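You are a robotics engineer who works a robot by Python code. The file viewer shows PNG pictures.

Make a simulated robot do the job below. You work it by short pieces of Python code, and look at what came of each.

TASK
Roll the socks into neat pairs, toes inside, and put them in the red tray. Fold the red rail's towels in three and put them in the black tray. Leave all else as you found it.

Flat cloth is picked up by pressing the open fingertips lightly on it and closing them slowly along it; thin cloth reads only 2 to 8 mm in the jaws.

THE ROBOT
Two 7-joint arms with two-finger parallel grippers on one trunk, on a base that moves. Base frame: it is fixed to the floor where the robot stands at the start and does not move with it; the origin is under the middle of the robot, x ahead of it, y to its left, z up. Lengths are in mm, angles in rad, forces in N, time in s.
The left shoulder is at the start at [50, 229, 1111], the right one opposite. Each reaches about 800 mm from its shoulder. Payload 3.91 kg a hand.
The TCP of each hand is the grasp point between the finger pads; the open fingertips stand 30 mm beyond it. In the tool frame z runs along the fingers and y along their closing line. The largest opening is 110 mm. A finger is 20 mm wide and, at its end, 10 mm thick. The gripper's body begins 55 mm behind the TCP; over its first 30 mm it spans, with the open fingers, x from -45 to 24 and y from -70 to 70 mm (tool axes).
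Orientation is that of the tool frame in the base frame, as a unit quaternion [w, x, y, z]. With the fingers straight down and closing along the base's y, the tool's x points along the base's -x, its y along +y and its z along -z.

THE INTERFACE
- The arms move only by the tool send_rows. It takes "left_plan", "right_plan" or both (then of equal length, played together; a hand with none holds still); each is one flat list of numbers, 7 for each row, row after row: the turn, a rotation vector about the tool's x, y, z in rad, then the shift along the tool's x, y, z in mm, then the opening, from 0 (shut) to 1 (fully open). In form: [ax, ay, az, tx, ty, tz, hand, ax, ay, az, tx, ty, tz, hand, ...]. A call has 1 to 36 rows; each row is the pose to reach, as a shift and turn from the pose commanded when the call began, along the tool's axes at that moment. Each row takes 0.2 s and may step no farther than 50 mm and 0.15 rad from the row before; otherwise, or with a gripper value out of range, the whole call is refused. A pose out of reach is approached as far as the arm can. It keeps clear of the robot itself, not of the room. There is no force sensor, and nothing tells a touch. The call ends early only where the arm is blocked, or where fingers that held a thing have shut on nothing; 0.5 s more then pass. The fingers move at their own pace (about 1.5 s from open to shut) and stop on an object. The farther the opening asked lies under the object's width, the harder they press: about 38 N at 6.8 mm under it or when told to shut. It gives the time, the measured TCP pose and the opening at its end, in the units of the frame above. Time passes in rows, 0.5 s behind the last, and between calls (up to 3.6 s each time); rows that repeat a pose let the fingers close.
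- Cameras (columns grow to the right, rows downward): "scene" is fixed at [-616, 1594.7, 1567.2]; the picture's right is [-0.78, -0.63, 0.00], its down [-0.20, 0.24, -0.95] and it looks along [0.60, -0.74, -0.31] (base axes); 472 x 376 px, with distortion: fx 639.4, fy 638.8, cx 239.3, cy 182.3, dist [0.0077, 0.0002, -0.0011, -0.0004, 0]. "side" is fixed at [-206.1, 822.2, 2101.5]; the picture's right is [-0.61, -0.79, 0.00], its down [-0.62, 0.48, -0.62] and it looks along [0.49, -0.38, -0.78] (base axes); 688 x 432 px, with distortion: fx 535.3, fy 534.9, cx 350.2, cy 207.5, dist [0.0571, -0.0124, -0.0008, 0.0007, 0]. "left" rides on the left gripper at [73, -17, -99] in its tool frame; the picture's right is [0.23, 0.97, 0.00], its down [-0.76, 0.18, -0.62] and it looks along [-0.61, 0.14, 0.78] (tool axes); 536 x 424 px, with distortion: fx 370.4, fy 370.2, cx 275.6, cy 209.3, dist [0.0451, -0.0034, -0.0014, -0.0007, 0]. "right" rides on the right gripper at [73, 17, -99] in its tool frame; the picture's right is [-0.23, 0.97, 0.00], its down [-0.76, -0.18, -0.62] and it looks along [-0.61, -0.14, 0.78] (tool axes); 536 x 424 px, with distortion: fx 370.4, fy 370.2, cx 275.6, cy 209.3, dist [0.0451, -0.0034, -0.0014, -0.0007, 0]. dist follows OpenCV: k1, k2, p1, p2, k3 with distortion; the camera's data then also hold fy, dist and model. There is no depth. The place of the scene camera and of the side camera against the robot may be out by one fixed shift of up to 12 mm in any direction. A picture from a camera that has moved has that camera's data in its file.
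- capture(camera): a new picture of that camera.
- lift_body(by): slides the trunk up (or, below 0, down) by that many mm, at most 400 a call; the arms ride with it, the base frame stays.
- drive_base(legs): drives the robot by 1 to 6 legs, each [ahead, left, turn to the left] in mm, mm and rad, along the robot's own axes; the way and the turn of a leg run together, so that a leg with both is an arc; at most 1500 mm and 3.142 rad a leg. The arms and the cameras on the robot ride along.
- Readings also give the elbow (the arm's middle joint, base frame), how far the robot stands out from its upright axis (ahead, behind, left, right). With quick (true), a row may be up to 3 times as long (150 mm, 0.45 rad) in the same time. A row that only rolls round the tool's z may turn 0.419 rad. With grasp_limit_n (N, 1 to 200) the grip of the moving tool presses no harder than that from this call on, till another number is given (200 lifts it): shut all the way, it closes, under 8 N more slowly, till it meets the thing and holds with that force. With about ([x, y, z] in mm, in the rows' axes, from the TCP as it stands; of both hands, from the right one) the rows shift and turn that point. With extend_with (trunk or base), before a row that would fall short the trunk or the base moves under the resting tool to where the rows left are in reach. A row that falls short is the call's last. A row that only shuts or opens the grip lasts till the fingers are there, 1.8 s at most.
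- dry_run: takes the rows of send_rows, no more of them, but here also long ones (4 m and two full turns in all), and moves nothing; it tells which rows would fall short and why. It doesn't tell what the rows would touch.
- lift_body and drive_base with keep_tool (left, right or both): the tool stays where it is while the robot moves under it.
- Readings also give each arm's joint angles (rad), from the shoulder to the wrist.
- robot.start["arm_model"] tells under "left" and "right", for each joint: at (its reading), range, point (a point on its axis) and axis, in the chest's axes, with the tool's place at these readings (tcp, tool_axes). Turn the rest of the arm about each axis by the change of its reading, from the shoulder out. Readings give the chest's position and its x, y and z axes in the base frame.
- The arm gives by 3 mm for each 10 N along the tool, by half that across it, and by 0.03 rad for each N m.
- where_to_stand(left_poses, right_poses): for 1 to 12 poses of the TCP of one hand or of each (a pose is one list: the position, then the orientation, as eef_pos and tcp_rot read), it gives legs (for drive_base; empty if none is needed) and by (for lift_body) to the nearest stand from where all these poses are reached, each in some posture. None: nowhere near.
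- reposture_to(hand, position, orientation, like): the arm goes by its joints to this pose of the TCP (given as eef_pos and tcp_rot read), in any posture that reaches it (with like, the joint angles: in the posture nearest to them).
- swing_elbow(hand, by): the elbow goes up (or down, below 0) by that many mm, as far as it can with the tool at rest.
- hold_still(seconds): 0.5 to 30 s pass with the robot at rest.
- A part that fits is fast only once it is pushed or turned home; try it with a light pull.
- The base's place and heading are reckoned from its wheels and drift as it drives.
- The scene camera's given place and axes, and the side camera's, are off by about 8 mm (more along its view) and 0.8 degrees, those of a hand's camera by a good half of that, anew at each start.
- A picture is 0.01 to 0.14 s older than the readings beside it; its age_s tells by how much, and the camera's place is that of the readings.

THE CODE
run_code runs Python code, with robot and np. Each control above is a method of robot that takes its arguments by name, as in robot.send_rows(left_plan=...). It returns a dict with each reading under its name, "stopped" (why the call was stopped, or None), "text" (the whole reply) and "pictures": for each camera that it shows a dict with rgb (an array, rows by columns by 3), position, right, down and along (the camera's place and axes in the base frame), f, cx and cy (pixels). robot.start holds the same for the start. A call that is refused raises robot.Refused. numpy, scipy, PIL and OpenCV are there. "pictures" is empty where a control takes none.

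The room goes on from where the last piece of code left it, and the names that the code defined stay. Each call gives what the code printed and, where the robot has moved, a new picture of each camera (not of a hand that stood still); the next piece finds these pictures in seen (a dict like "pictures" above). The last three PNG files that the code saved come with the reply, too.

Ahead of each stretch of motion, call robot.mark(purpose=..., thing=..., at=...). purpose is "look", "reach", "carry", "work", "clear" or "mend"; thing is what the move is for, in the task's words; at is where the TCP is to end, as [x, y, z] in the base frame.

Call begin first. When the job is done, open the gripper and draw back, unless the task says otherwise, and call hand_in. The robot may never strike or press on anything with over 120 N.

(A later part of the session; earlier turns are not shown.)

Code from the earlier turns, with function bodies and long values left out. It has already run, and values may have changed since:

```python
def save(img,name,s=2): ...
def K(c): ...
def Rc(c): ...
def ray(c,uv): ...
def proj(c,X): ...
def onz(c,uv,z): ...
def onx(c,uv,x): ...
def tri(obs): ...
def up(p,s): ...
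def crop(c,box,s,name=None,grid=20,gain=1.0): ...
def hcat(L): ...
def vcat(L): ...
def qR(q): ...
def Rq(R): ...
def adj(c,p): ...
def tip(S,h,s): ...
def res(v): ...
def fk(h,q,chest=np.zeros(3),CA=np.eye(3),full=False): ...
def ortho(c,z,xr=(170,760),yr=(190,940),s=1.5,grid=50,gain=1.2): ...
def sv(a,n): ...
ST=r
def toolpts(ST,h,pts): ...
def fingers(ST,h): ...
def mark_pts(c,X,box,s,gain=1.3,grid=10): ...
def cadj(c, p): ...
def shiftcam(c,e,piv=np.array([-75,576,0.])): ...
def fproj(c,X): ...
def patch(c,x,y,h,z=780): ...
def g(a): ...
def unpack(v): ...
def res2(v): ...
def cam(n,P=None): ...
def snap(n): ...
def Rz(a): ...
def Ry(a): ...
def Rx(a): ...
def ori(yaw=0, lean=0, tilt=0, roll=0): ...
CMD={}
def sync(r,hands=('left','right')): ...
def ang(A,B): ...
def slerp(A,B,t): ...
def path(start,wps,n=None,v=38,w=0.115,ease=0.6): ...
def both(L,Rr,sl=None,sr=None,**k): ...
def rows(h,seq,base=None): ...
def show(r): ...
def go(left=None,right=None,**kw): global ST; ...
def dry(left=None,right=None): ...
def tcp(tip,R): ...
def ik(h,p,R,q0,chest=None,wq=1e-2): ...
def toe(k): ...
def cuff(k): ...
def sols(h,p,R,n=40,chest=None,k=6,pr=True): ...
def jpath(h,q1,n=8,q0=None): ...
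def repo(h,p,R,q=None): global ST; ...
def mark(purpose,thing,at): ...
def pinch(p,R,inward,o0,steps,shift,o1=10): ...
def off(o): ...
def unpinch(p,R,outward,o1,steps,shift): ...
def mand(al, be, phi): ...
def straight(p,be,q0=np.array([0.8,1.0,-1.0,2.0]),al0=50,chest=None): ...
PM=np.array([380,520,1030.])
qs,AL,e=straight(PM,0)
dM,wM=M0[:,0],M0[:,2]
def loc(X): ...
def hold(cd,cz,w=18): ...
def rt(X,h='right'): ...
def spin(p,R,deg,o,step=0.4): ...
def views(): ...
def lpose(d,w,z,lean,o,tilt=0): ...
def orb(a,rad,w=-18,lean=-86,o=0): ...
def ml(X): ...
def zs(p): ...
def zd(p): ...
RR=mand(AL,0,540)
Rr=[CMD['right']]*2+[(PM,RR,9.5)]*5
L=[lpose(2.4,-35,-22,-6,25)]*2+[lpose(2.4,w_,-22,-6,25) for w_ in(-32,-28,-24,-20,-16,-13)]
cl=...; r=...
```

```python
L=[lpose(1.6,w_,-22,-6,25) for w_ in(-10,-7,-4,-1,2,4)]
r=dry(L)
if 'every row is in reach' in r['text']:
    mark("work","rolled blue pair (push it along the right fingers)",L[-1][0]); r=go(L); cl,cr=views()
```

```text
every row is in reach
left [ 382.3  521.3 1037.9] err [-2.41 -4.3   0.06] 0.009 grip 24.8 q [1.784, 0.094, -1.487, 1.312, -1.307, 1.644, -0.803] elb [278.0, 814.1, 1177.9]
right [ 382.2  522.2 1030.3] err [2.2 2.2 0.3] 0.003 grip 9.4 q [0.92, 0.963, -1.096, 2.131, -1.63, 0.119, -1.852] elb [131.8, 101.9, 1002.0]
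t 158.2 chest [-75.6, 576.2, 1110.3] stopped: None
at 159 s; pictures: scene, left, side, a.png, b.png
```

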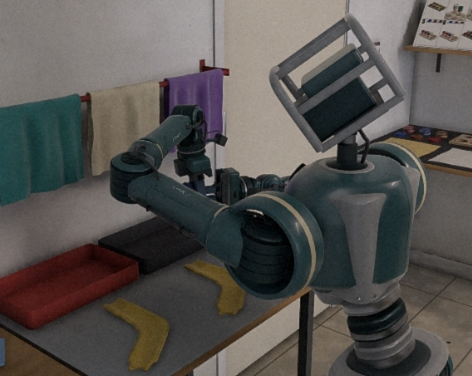

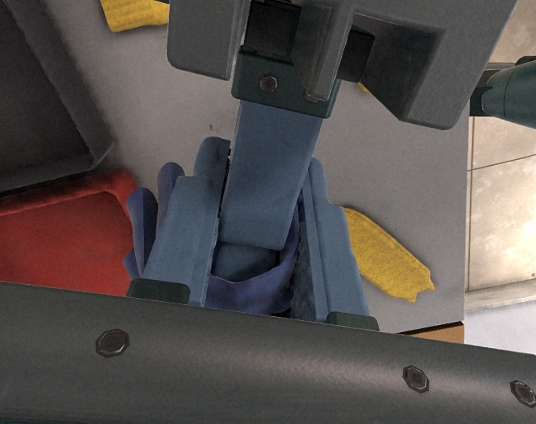

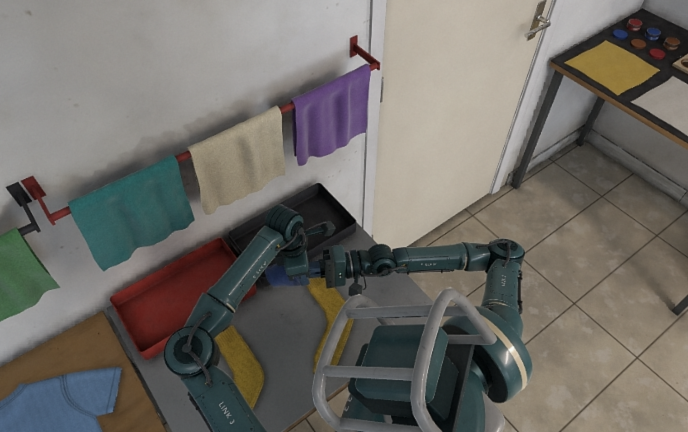

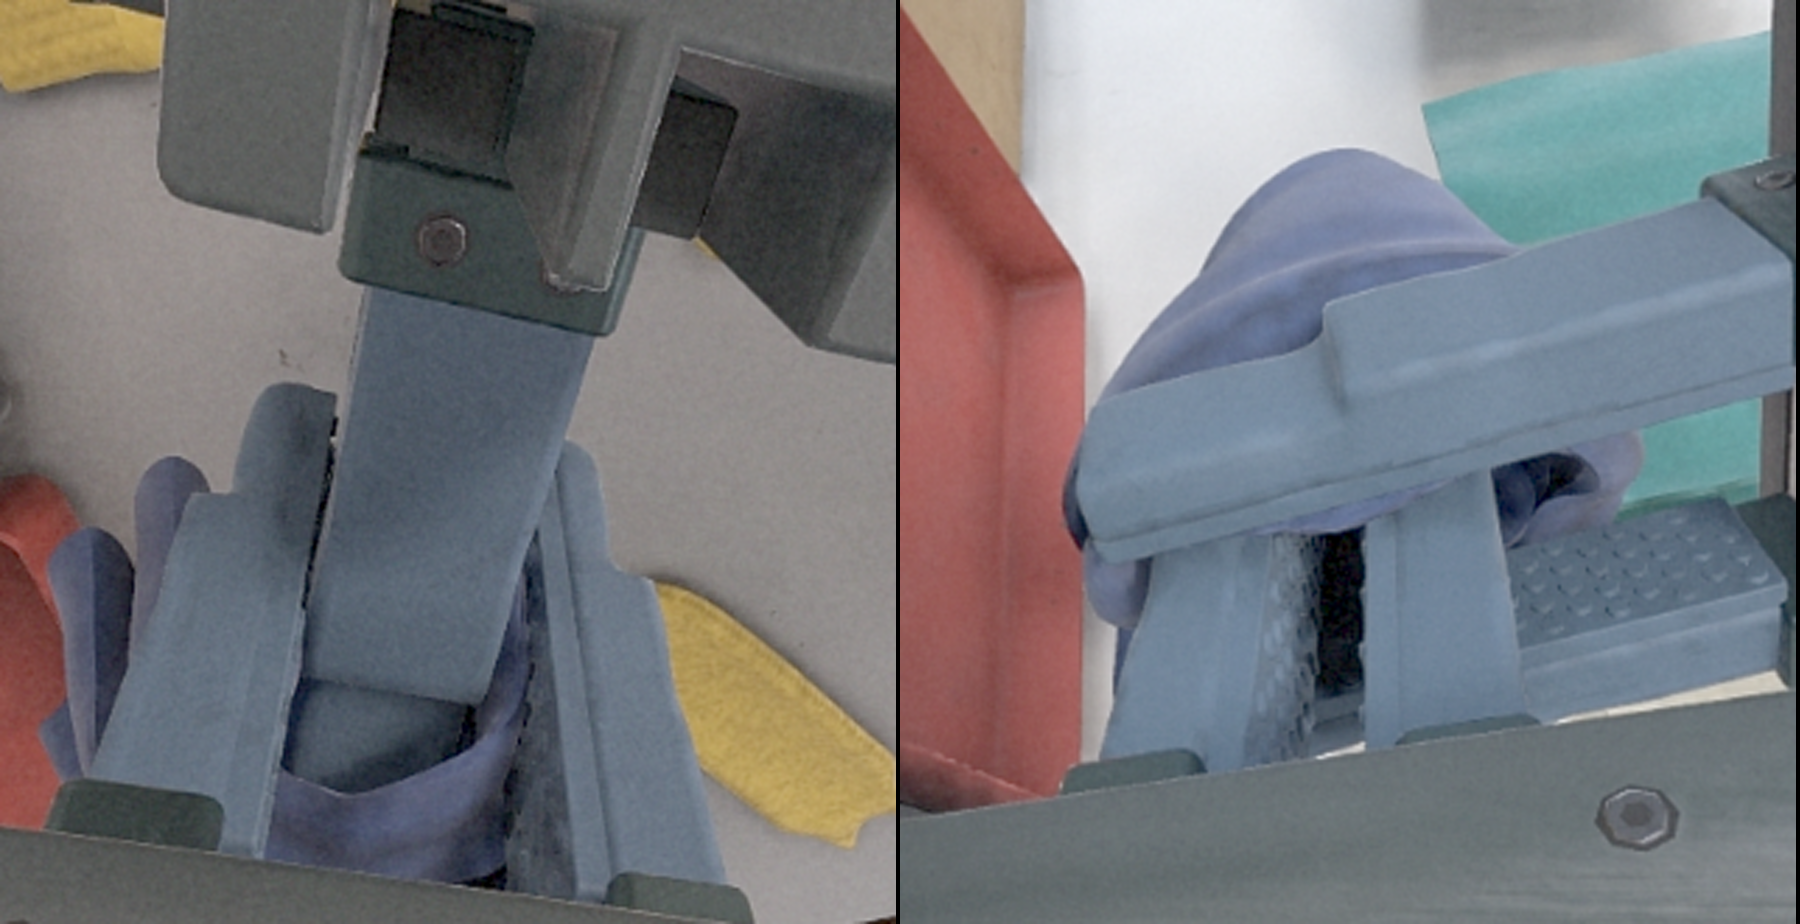

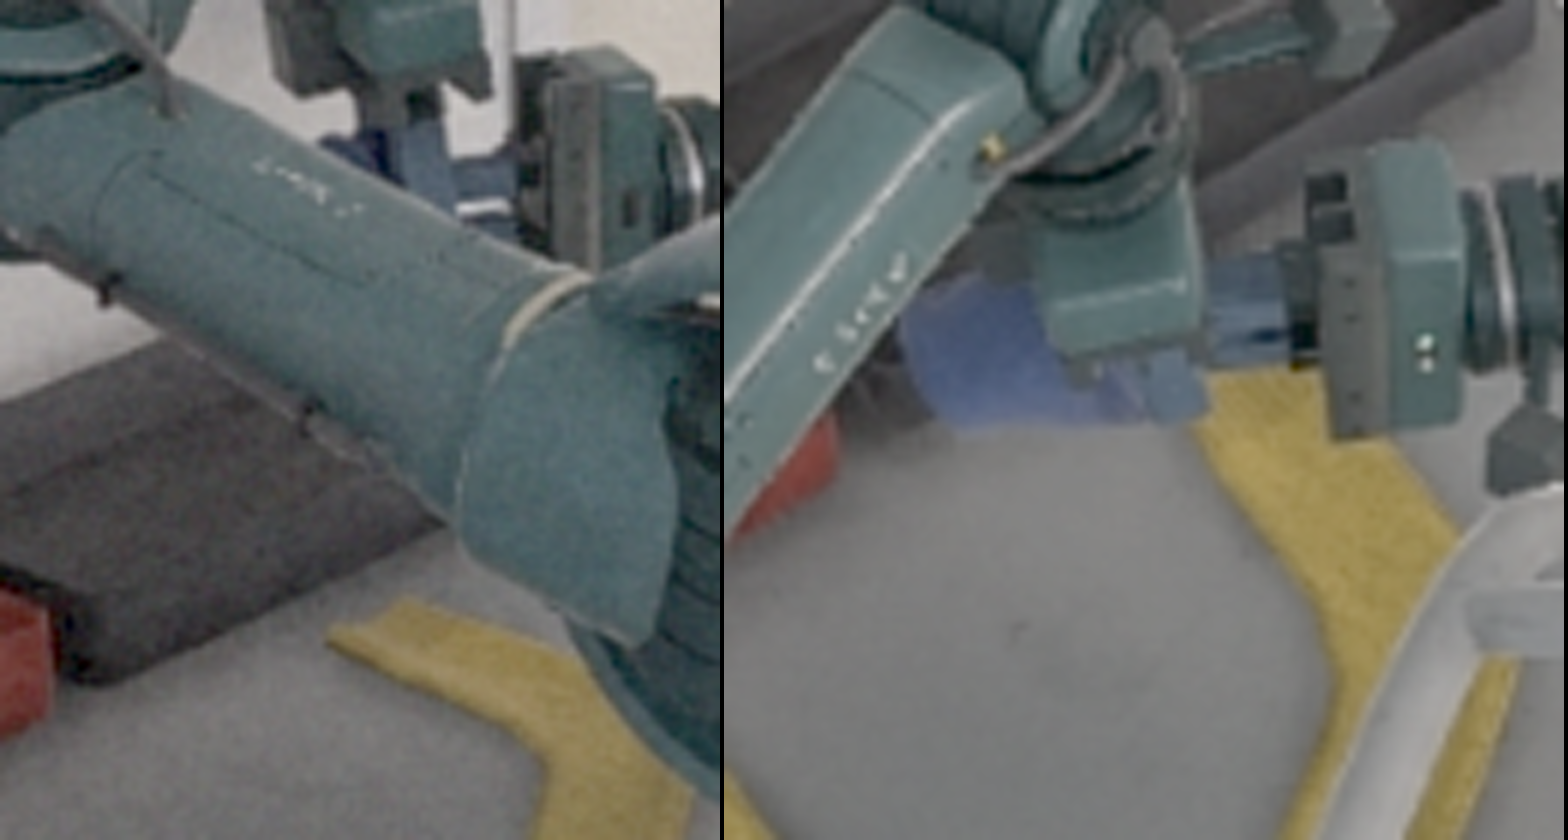

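```python
L=[lpose(2,0,-22,-6,25),lpose(2,-3,-22,-6,25),lpose(2,-4,-22,-6,40),lpose(4,-4,-22,-6,66),lpose(6,0,-22,-6,92),lpose(6,14,-22,-6,92),lpose(6,34,-22,-6,92),lpose(6,50,-22,-6,90),lpose(5,54,-22,-6,80),lpose(5,54,-22,-6,70)]
Rr=[(PM,RR,14),(PM,RR,20)]+[(PM,RR,20)]*(len(L)-2)
r=dry(L,Rr)
if 'every row is in reach' in r['text']:
    mark("reach","rolled blue pair (its middle)",L[-1][0]); r=go(L,Rr); cl,cr=views()
```

```text
every row is in reach
left [ 411.   568.5 1038.2] err [0.25 0.09 0.36] 0.002 grip 70.7 q [1.775, 0.194, -1.491, 1.3, -1.323, 1.672, -0.909] elb [275.9, 845.1, 1173.9]
right [ 380.2  520.3 1030.4] err [0.2 0.3 0.4] 0.001 grip 20.3 q [0.918, 0.974, -1.096, 2.14, -1.627, 0.119, -1.857] elb [130.0, 100.0, 1003.0]
t 161.7 chest [-75.6, 576.1, 1110.3] stopped: None
at 163 s; pictures: scene, right, left, side, a.png, b.png
```

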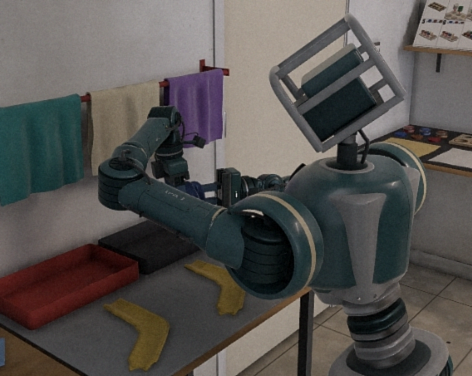

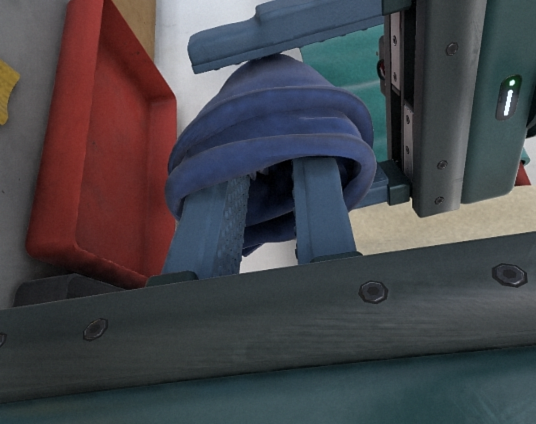

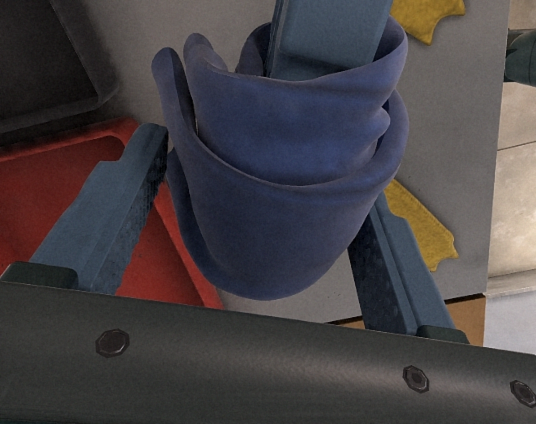

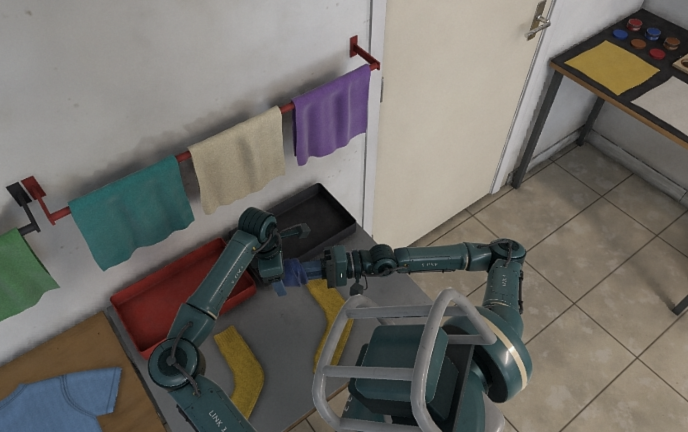

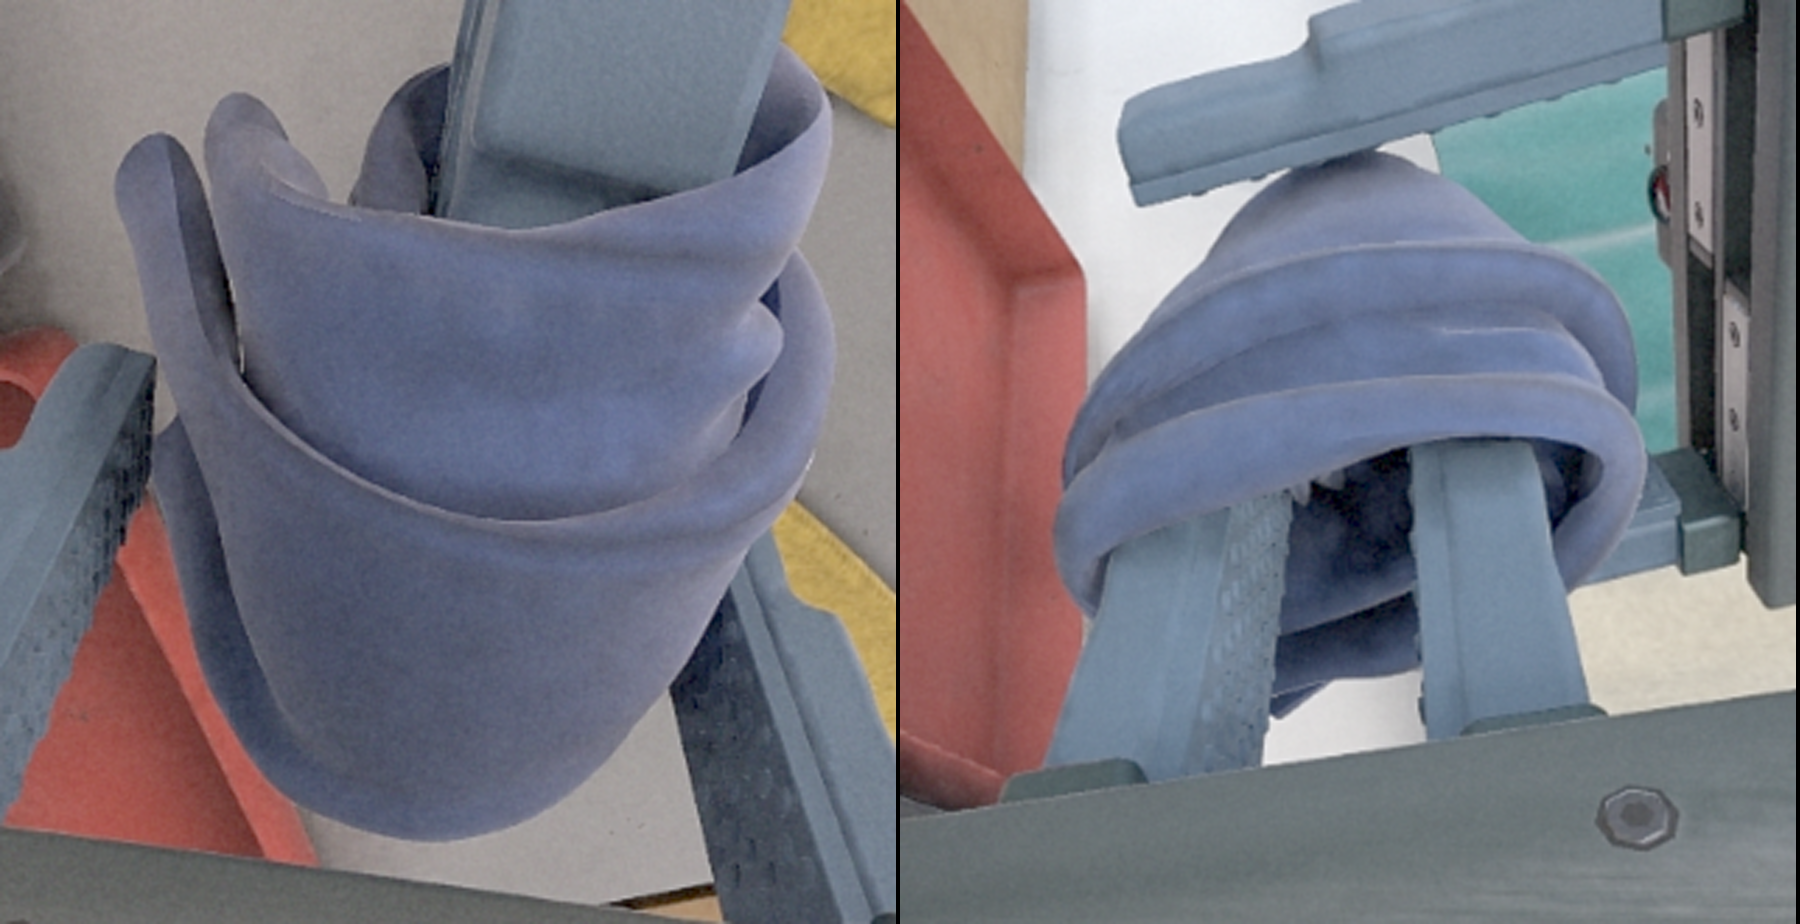

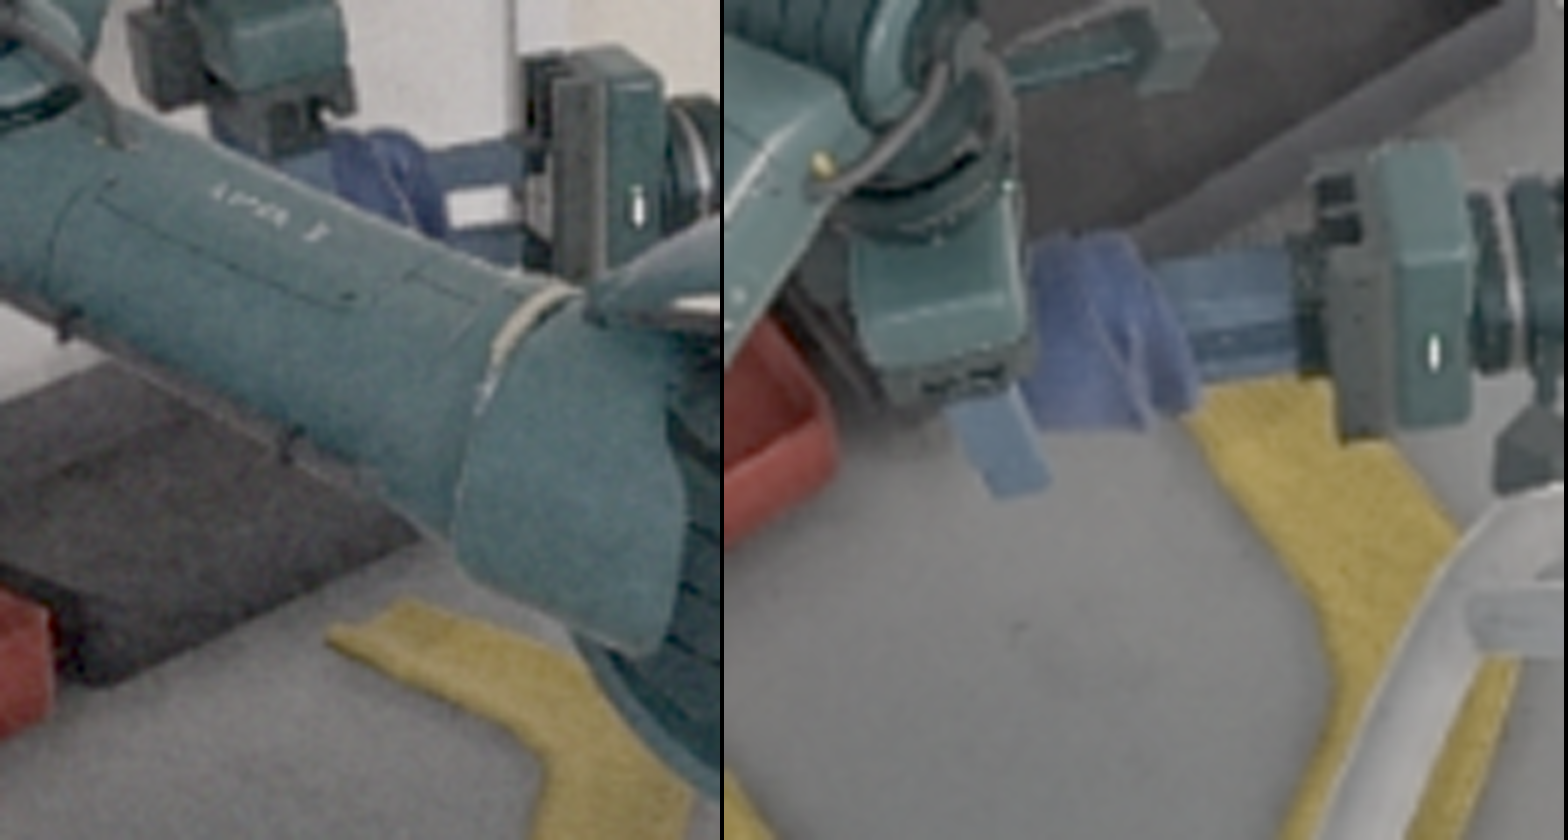

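```python
L=[lpose(4,54,-22,-6,o) for o in(56,44,34,24,0,0)]
Rr=[(PM,RR,o) for o in(20,20,17,13,13,13)]
r=dry(L,Rr)
if 'every row is in reach' in r['text']:
    mark("reach","rolled blue pair (its middle)",L[-1][0]); r=go(L,Rr,grasp_limit_n=10)
    if ST['left_grip_width']>7:
        L=[lpose(4,54+k,-22,-6,0) for k in(3,8,15,24,35,48)]
        mark("carry","rolled blue pair (off the right fingers)",L[-1][0]); r=go(L)
    cl,cr=views()
```

```text
every row is in reach
left [ 410.5  568.9 1037.9] err [0.63 0.03 0.06] 0.003 grip 16.4 q [1.773, 0.195, -1.491, 1.306, -1.326, 1.67, -0.906] elb [276.1, 846.1, 1174.1]
right [ 380.1  520.1 1030.4] err [0.1 0.1 0.4] 0.001 grip 11.2 q [0.918, 0.974, -1.096, 2.14, -1.625, 0.119, -1.857] elb [129.1, 99.9, 1002.9]
t 175.0 chest [-75.6, 576.1, 1110.3] stopped: None
left [ 432.   611.3 1037.6] err [ 0.03 -0.18 -0.24] 0.004 grip 15.0 q [1.766, 0.278, -1.492, 1.283, -1.335, 1.696, -1.011] elb [272.1, 871.0, 1171.0]
right [ 380.2  520.1 1030.4] err [0.2 0.1 0.4] 0.003 grip 11.2 q [0.918, 0.974, -1.096, 2.14, -1.627, 0.119, -1.857] elb [130.0, 100.0, 1003.1]
t 176.8 chest [-75.7, 576.1, 1110.3] stopped: None
at 177 s; pictures: scene, right, left, side, a.png, b.png
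```

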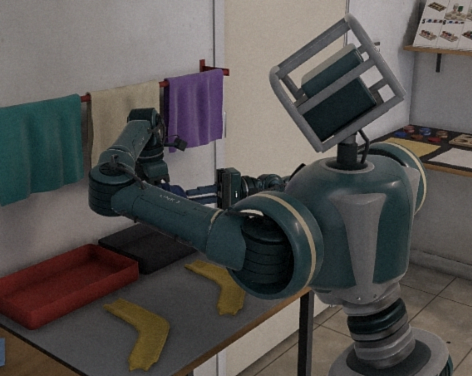

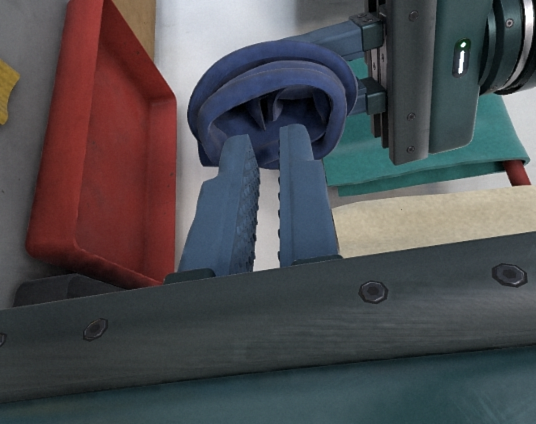

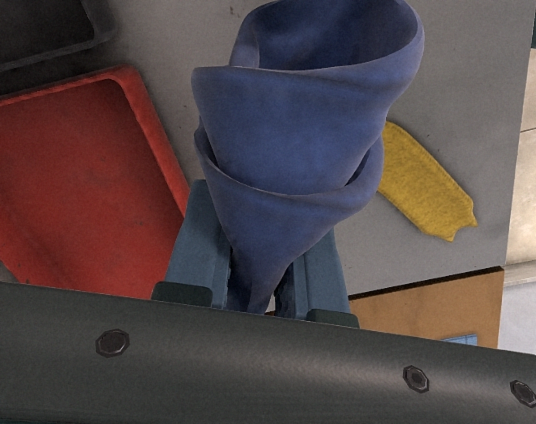

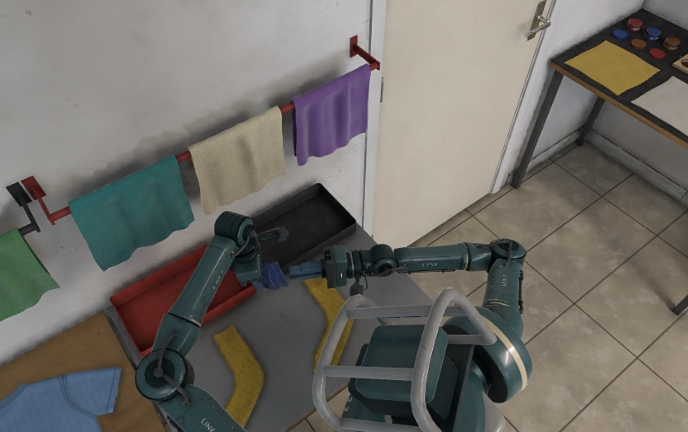

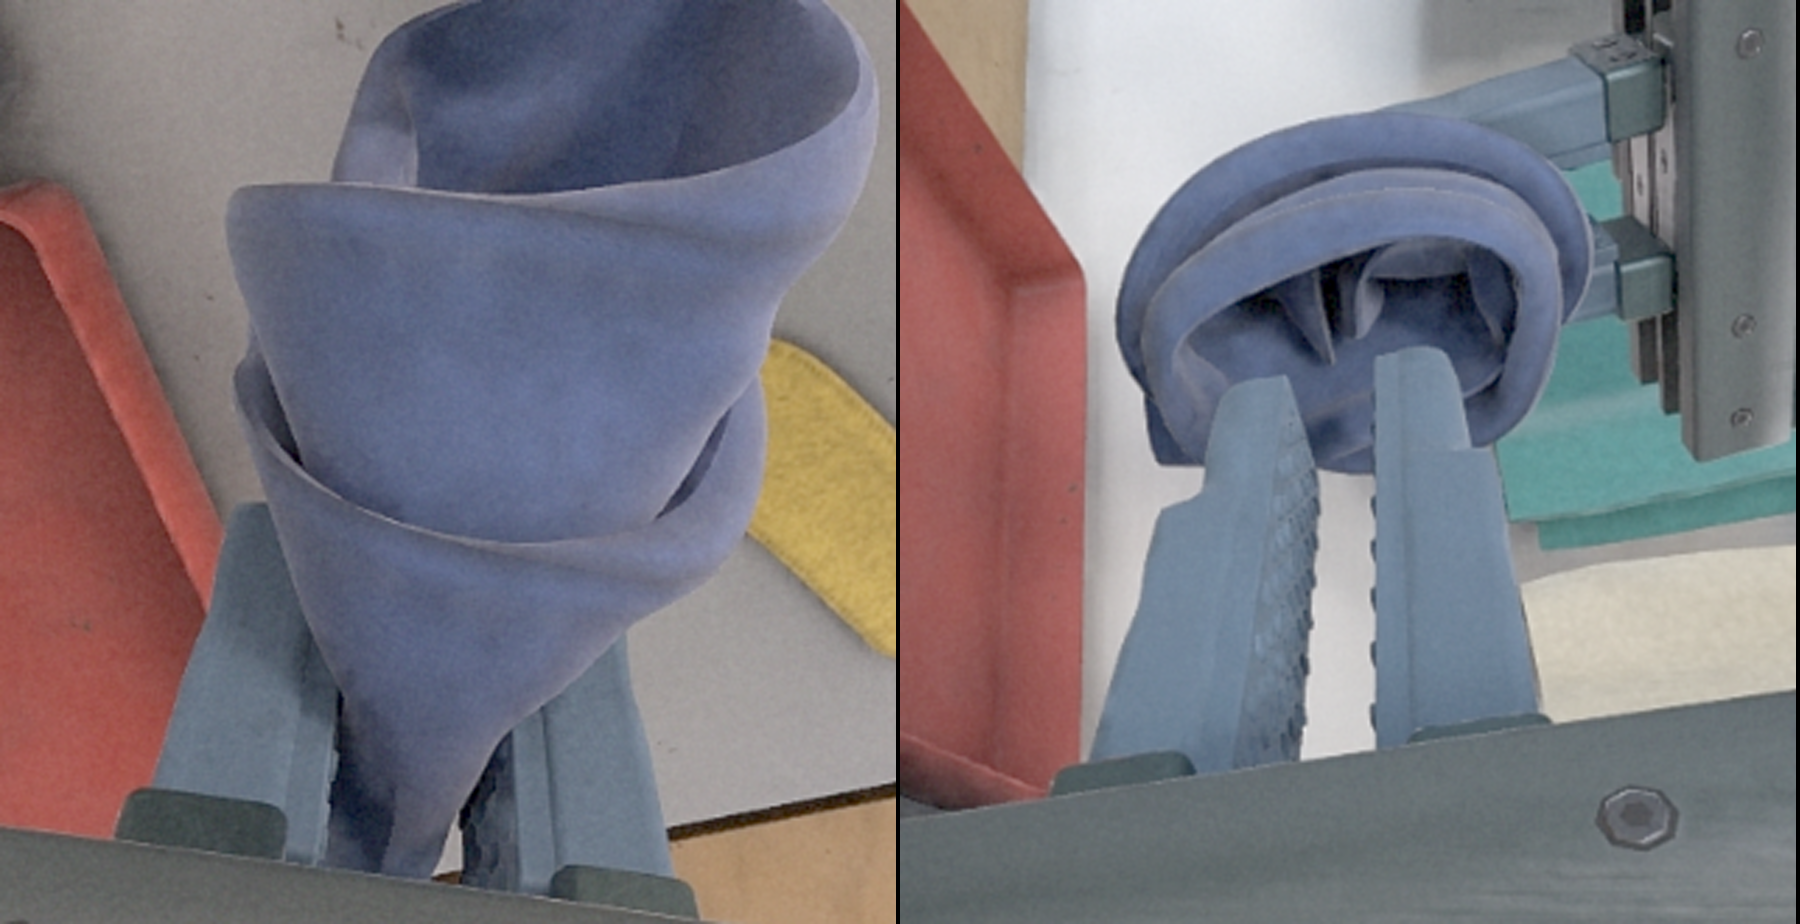

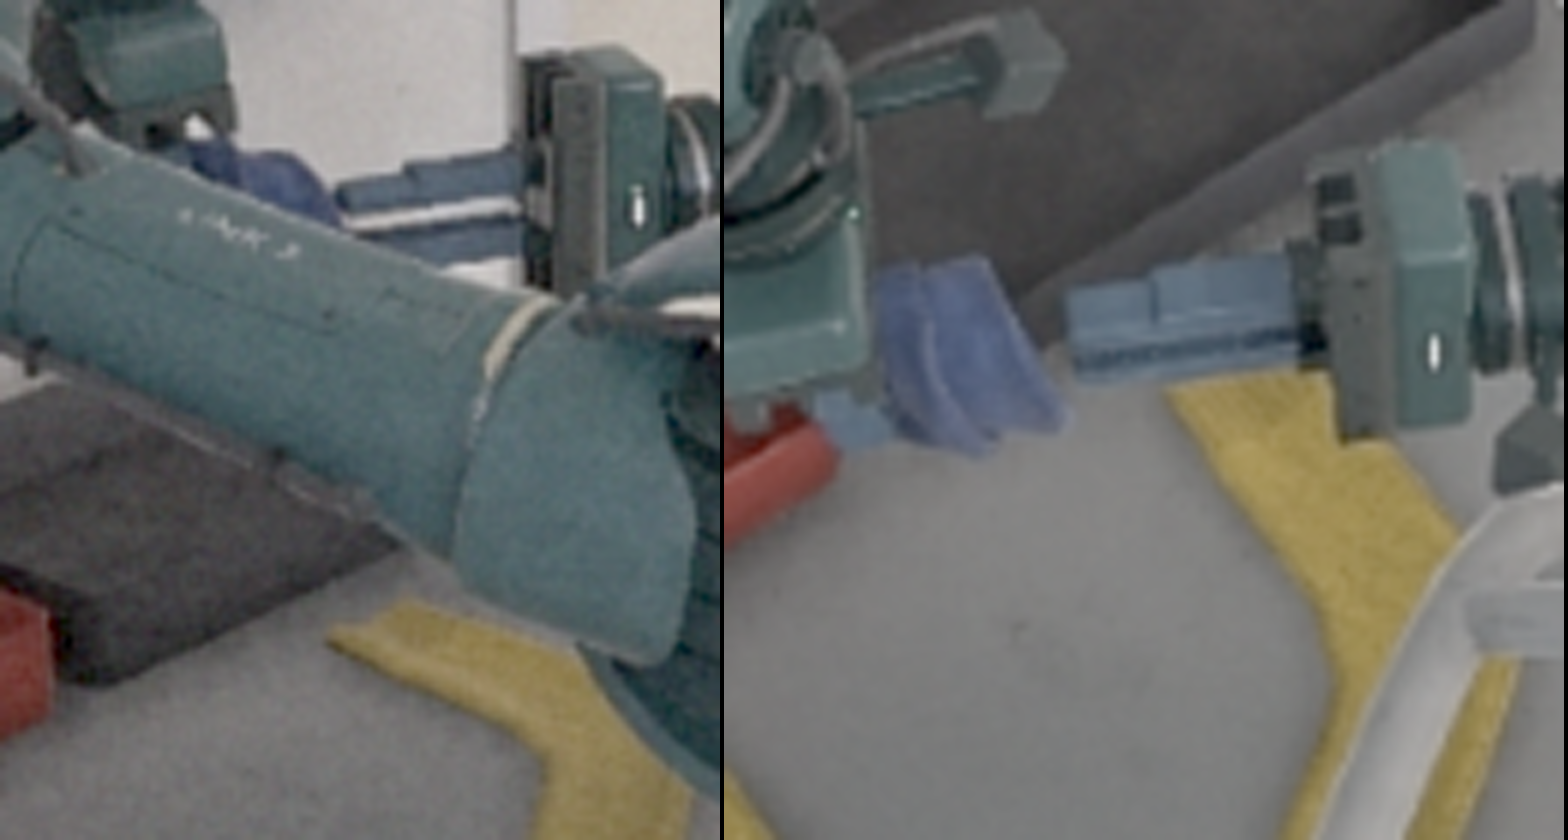

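```python
def ond(c,uv,d):
    d_=ray(c,uv); t=(d-ml(c['position'])[0])/(d_@dM); return ml(c['position']+t*d_)
print([ond(cr,(201,164),d).round(0) for d in(8,14,20,26)])
def body(p,R,o):
    B=[[x,y,z] for x in(-47,24) for y in(-70,70) for z in(-55,-85,-110)]
    F=[[x,s*(o/2+t),30] for x in(-10,10) for s in(-1,1) for t in(0,10)]
    return p+np.array(B)@R.T,p+np.array(F)@R.T
def lowpose(x,y,z,R,o,cmd=None,side=-1):
    # pose whose finger on the given side has its pad's tip centre at x,y and its lowest corner at z
    p=-R@np.array([0,side*o/2,30]); F=body(p,R,o)[1]; F=F[[0,1,4,5]] if side<0 else F[[2,3,6,7]]
    return (p+[x,y,z-F[:,2].min()],R,o if cmd is None else cmd)
RP=ori(180,-22,-32)
pp=lowpose(622,700,787,RP,15,0); B,F=body(pp[0],RP,15); print(pp[0],'\n',B[np.argsort(B[:,2])[:5]])
wps=[(np.array([450,660,1020.]),ori(85,-8,-3),0),(np.array([500,690,945.]),ori(150,-14,-16),0),lowpose(590,672,860,ori(178,-20,-28),15,0),lowpose(620,668,815,RP,15,0),lowpose(622,686,793,RP,15,0),pp]
L=path(CMD['left'],wps,v=34,w=0.125); print(len(L))
r=dry(L); print(ik('left',pp[0],RP,np.array([1.2,0.2,-1.5,0.6,-1.5,1.0,1.0])))
```

```text
[array([  8.,  43., -34.]), array([ 14.,  53., -38.]), array([ 20.,  64., -42.]), array([ 26.,  75., -46.])]
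[610.98 709.54 822.93] 
 [[563.83 798.05 814.18]
 [554.3  813.94 837.77]
 [629.66 798.05 840.78]
 [546.35 827.19 857.43]
 [620.13 813.94 864.37]]
21
every row is in reach
(array([ 1.25,  0.3 , -1.28,  0.63, -1.38,  0.97, -0.01]), np.float64(1.1108227292823675e-06))
at 177 s; pictures: scene, side
```

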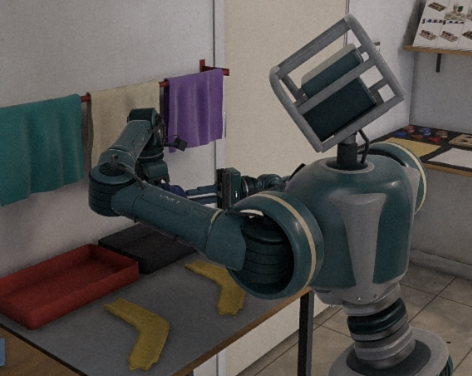

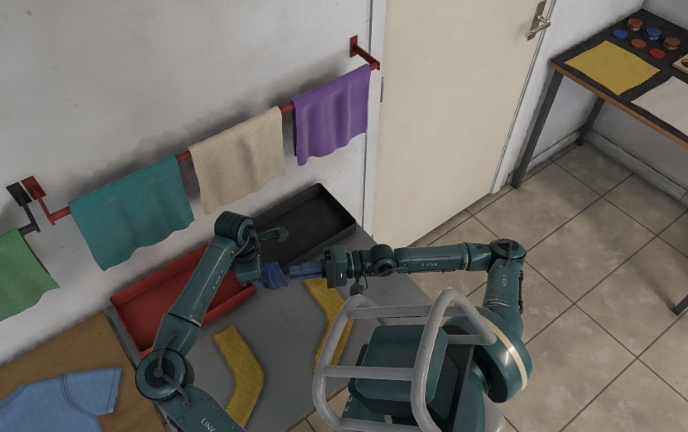

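```python
YP=668
wps=[(np.array([450,655,1020.]),ori(85,-8,-3),0),(np.array([500,675,945.]),ori(150,-14,-16),0),lowpose(592,YP-26,866,ori(178,-20,-28),15,0),lowpose(620,YP-30,818,RP,15,0)]
L=path(CMD['left'],wps,v=34,w=0.125)
r=dry(L)
def tview(box=(100,225,270,365),sbox=(0,215,170,340)):
    cl=snap('left')
    sv(hcat([crop(cl,(60,0,480,330),2.2,gain=1.6,grid=0),crop(snap('side'),box,5,gain=1.7,grid=0)]),'a.png'); sv(crop(snap('scene'),sbox,7,gain=1.8,grid=0),'b.png'); return cl
if 'every row is in reach' in r['text']:
    mark("carry","rolled blue pair into the red tray",L[-1][0]); r=go(L); cl=tview()
```

```text
every row is in reach
Traceback (most recent call last):
  File "code58", line 9, in <module>
    mark("carry","rolled blue pair into the red tray",L[-1][0]); r=go(L); cl=tview()
                                                                   ~~^^^
  File "code10", line 56, in go
    r=robot.send_rows(**k); ST=r
Refused: row 9 steps farther than a row can; nothing moved
at 177 s; pictures: scene, side
```

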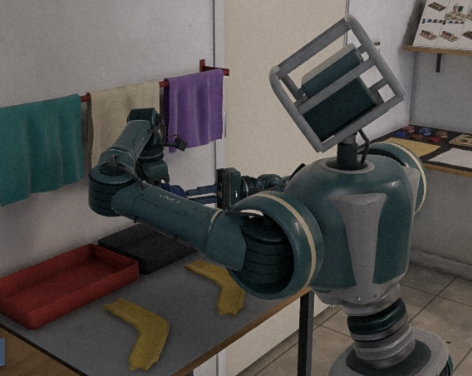

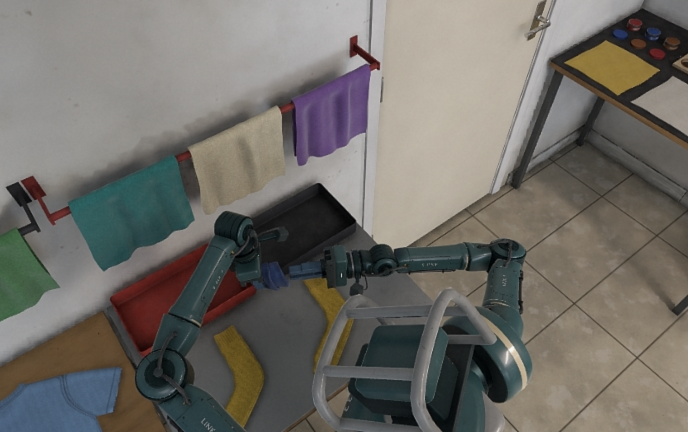

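```python
L=path(CMD['left'],wps,v=34,w=0.112)
mark("carry","rolled blue pair into the red tray",L[-1][0]); r=go(L); cl=tview()
```

```text
left [608.8 647.1 853.9] err [-0.18 -0.44 -0.03] 0.007 grip 14.7 q [1.351, 0.243, -1.461, 0.691, -1.302, 0.916, 0.152] elb [273.1, 860.0, 1045.1]
right [ 380.3  520.1 1030.4] err [0.3 0.1 0.4] 0.003 grip 11.2 q [0.918, 0.974, -1.094, 2.14, -1.63, 0.12, -1.852] elb [130.0, 100.0, 1003.1]
t 181.8 chest [-75.7, 576.1, 1109.9] stopped: None
at 182 s; pictures: scene, left, side, a.png, b.png
```

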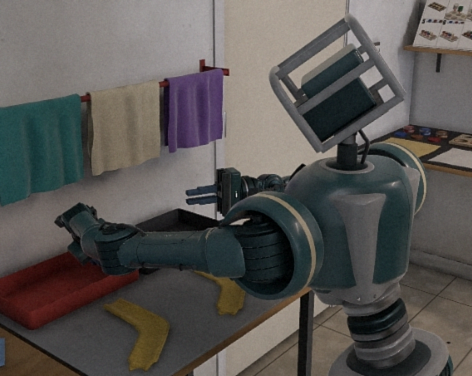

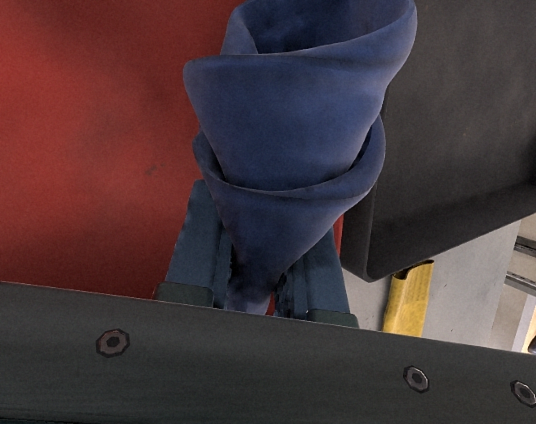

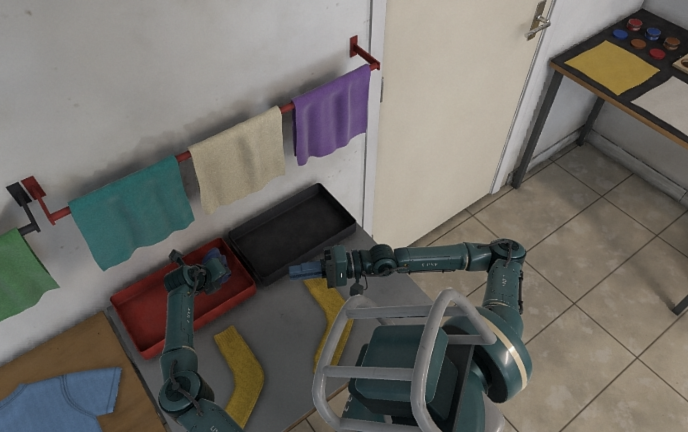

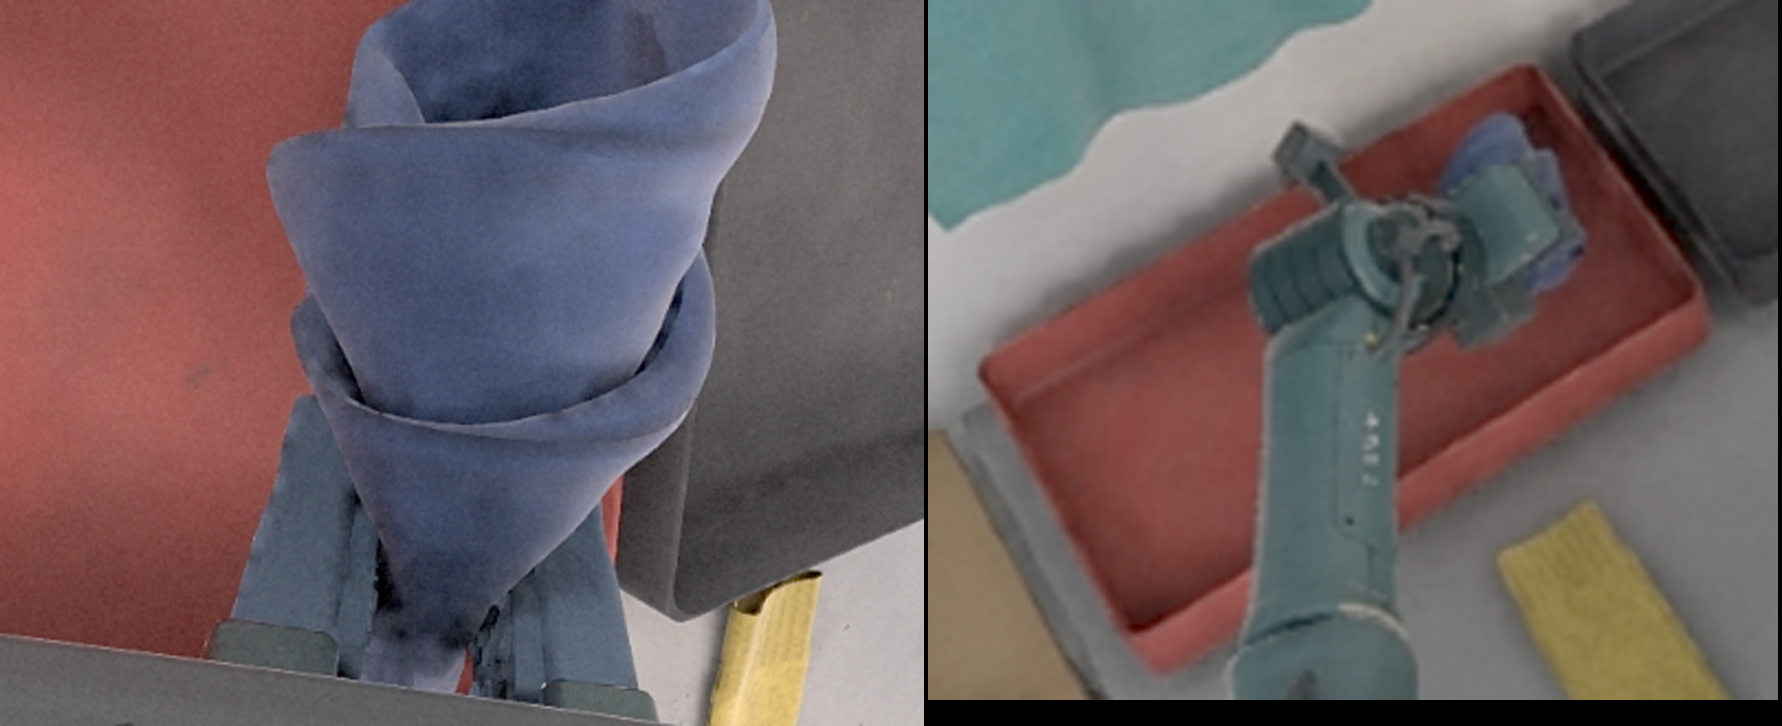

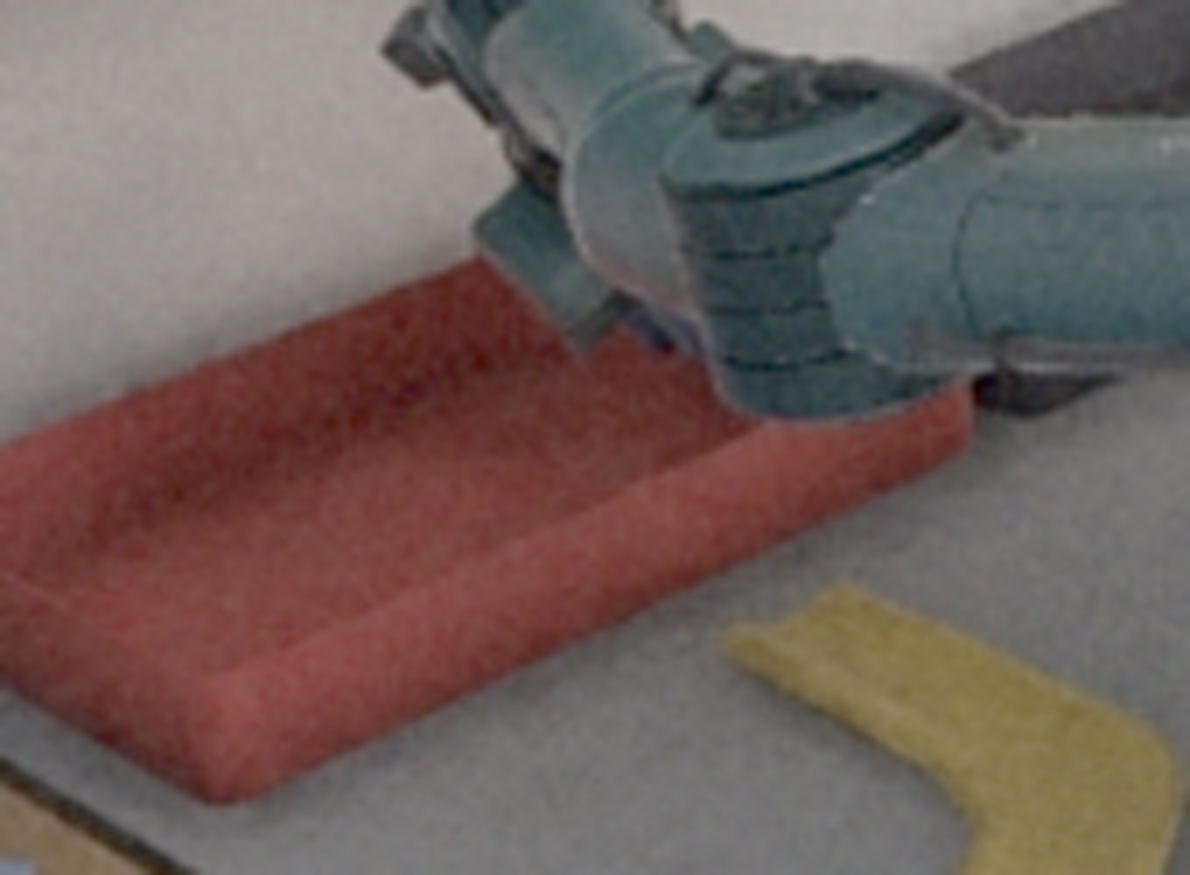

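```python
L=path(CMD['left'],[lowpose(622,YP-18,798,RP,15,0),lowpose(622,YP-6,789,RP,15,0),lowpose(622,YP+2,787,RP,15,0)],v=12)
L+=[lowpose(622,YP+2+dy,787,RP,o) for dy,o in((0,20),(3,27),(8,35),(15,45),(24,57),(34,68))]
L+=path(L[-1],[lowpose(618,YP+48,806,RP,72),lowpose(600,YP+62,850,RP,72)],v=22)
r=dry(L)
if 'every row is in reach' in r['text']:
    mark("carry","rolled blue pair into the red tray",L[5][0]); r=go(L); cl=tview()
```

```text
every row is in reach
left [582.5 715.5 900. ] err [-0.82  0.13  0.06] 0.002 grip 70.3 q [1.407, 0.524, -1.457, 1.03, -1.321, 0.963, 0.262] elb [250.0, 943.1, 1065.9]
right [ 380.2  520.2 1030.4] err [0.2 0.2 0.4] 0.001 grip 11.2 q [0.918, 0.974, -1.094, 2.14, -1.63, 0.12, -1.852] elb [130.1, 100.1, 1002.0]
t 186.2 chest [-75.7, 576.1, 1109.8] stopped: None
at 186 s; pictures: scene, left, side, a.png, b.png
```

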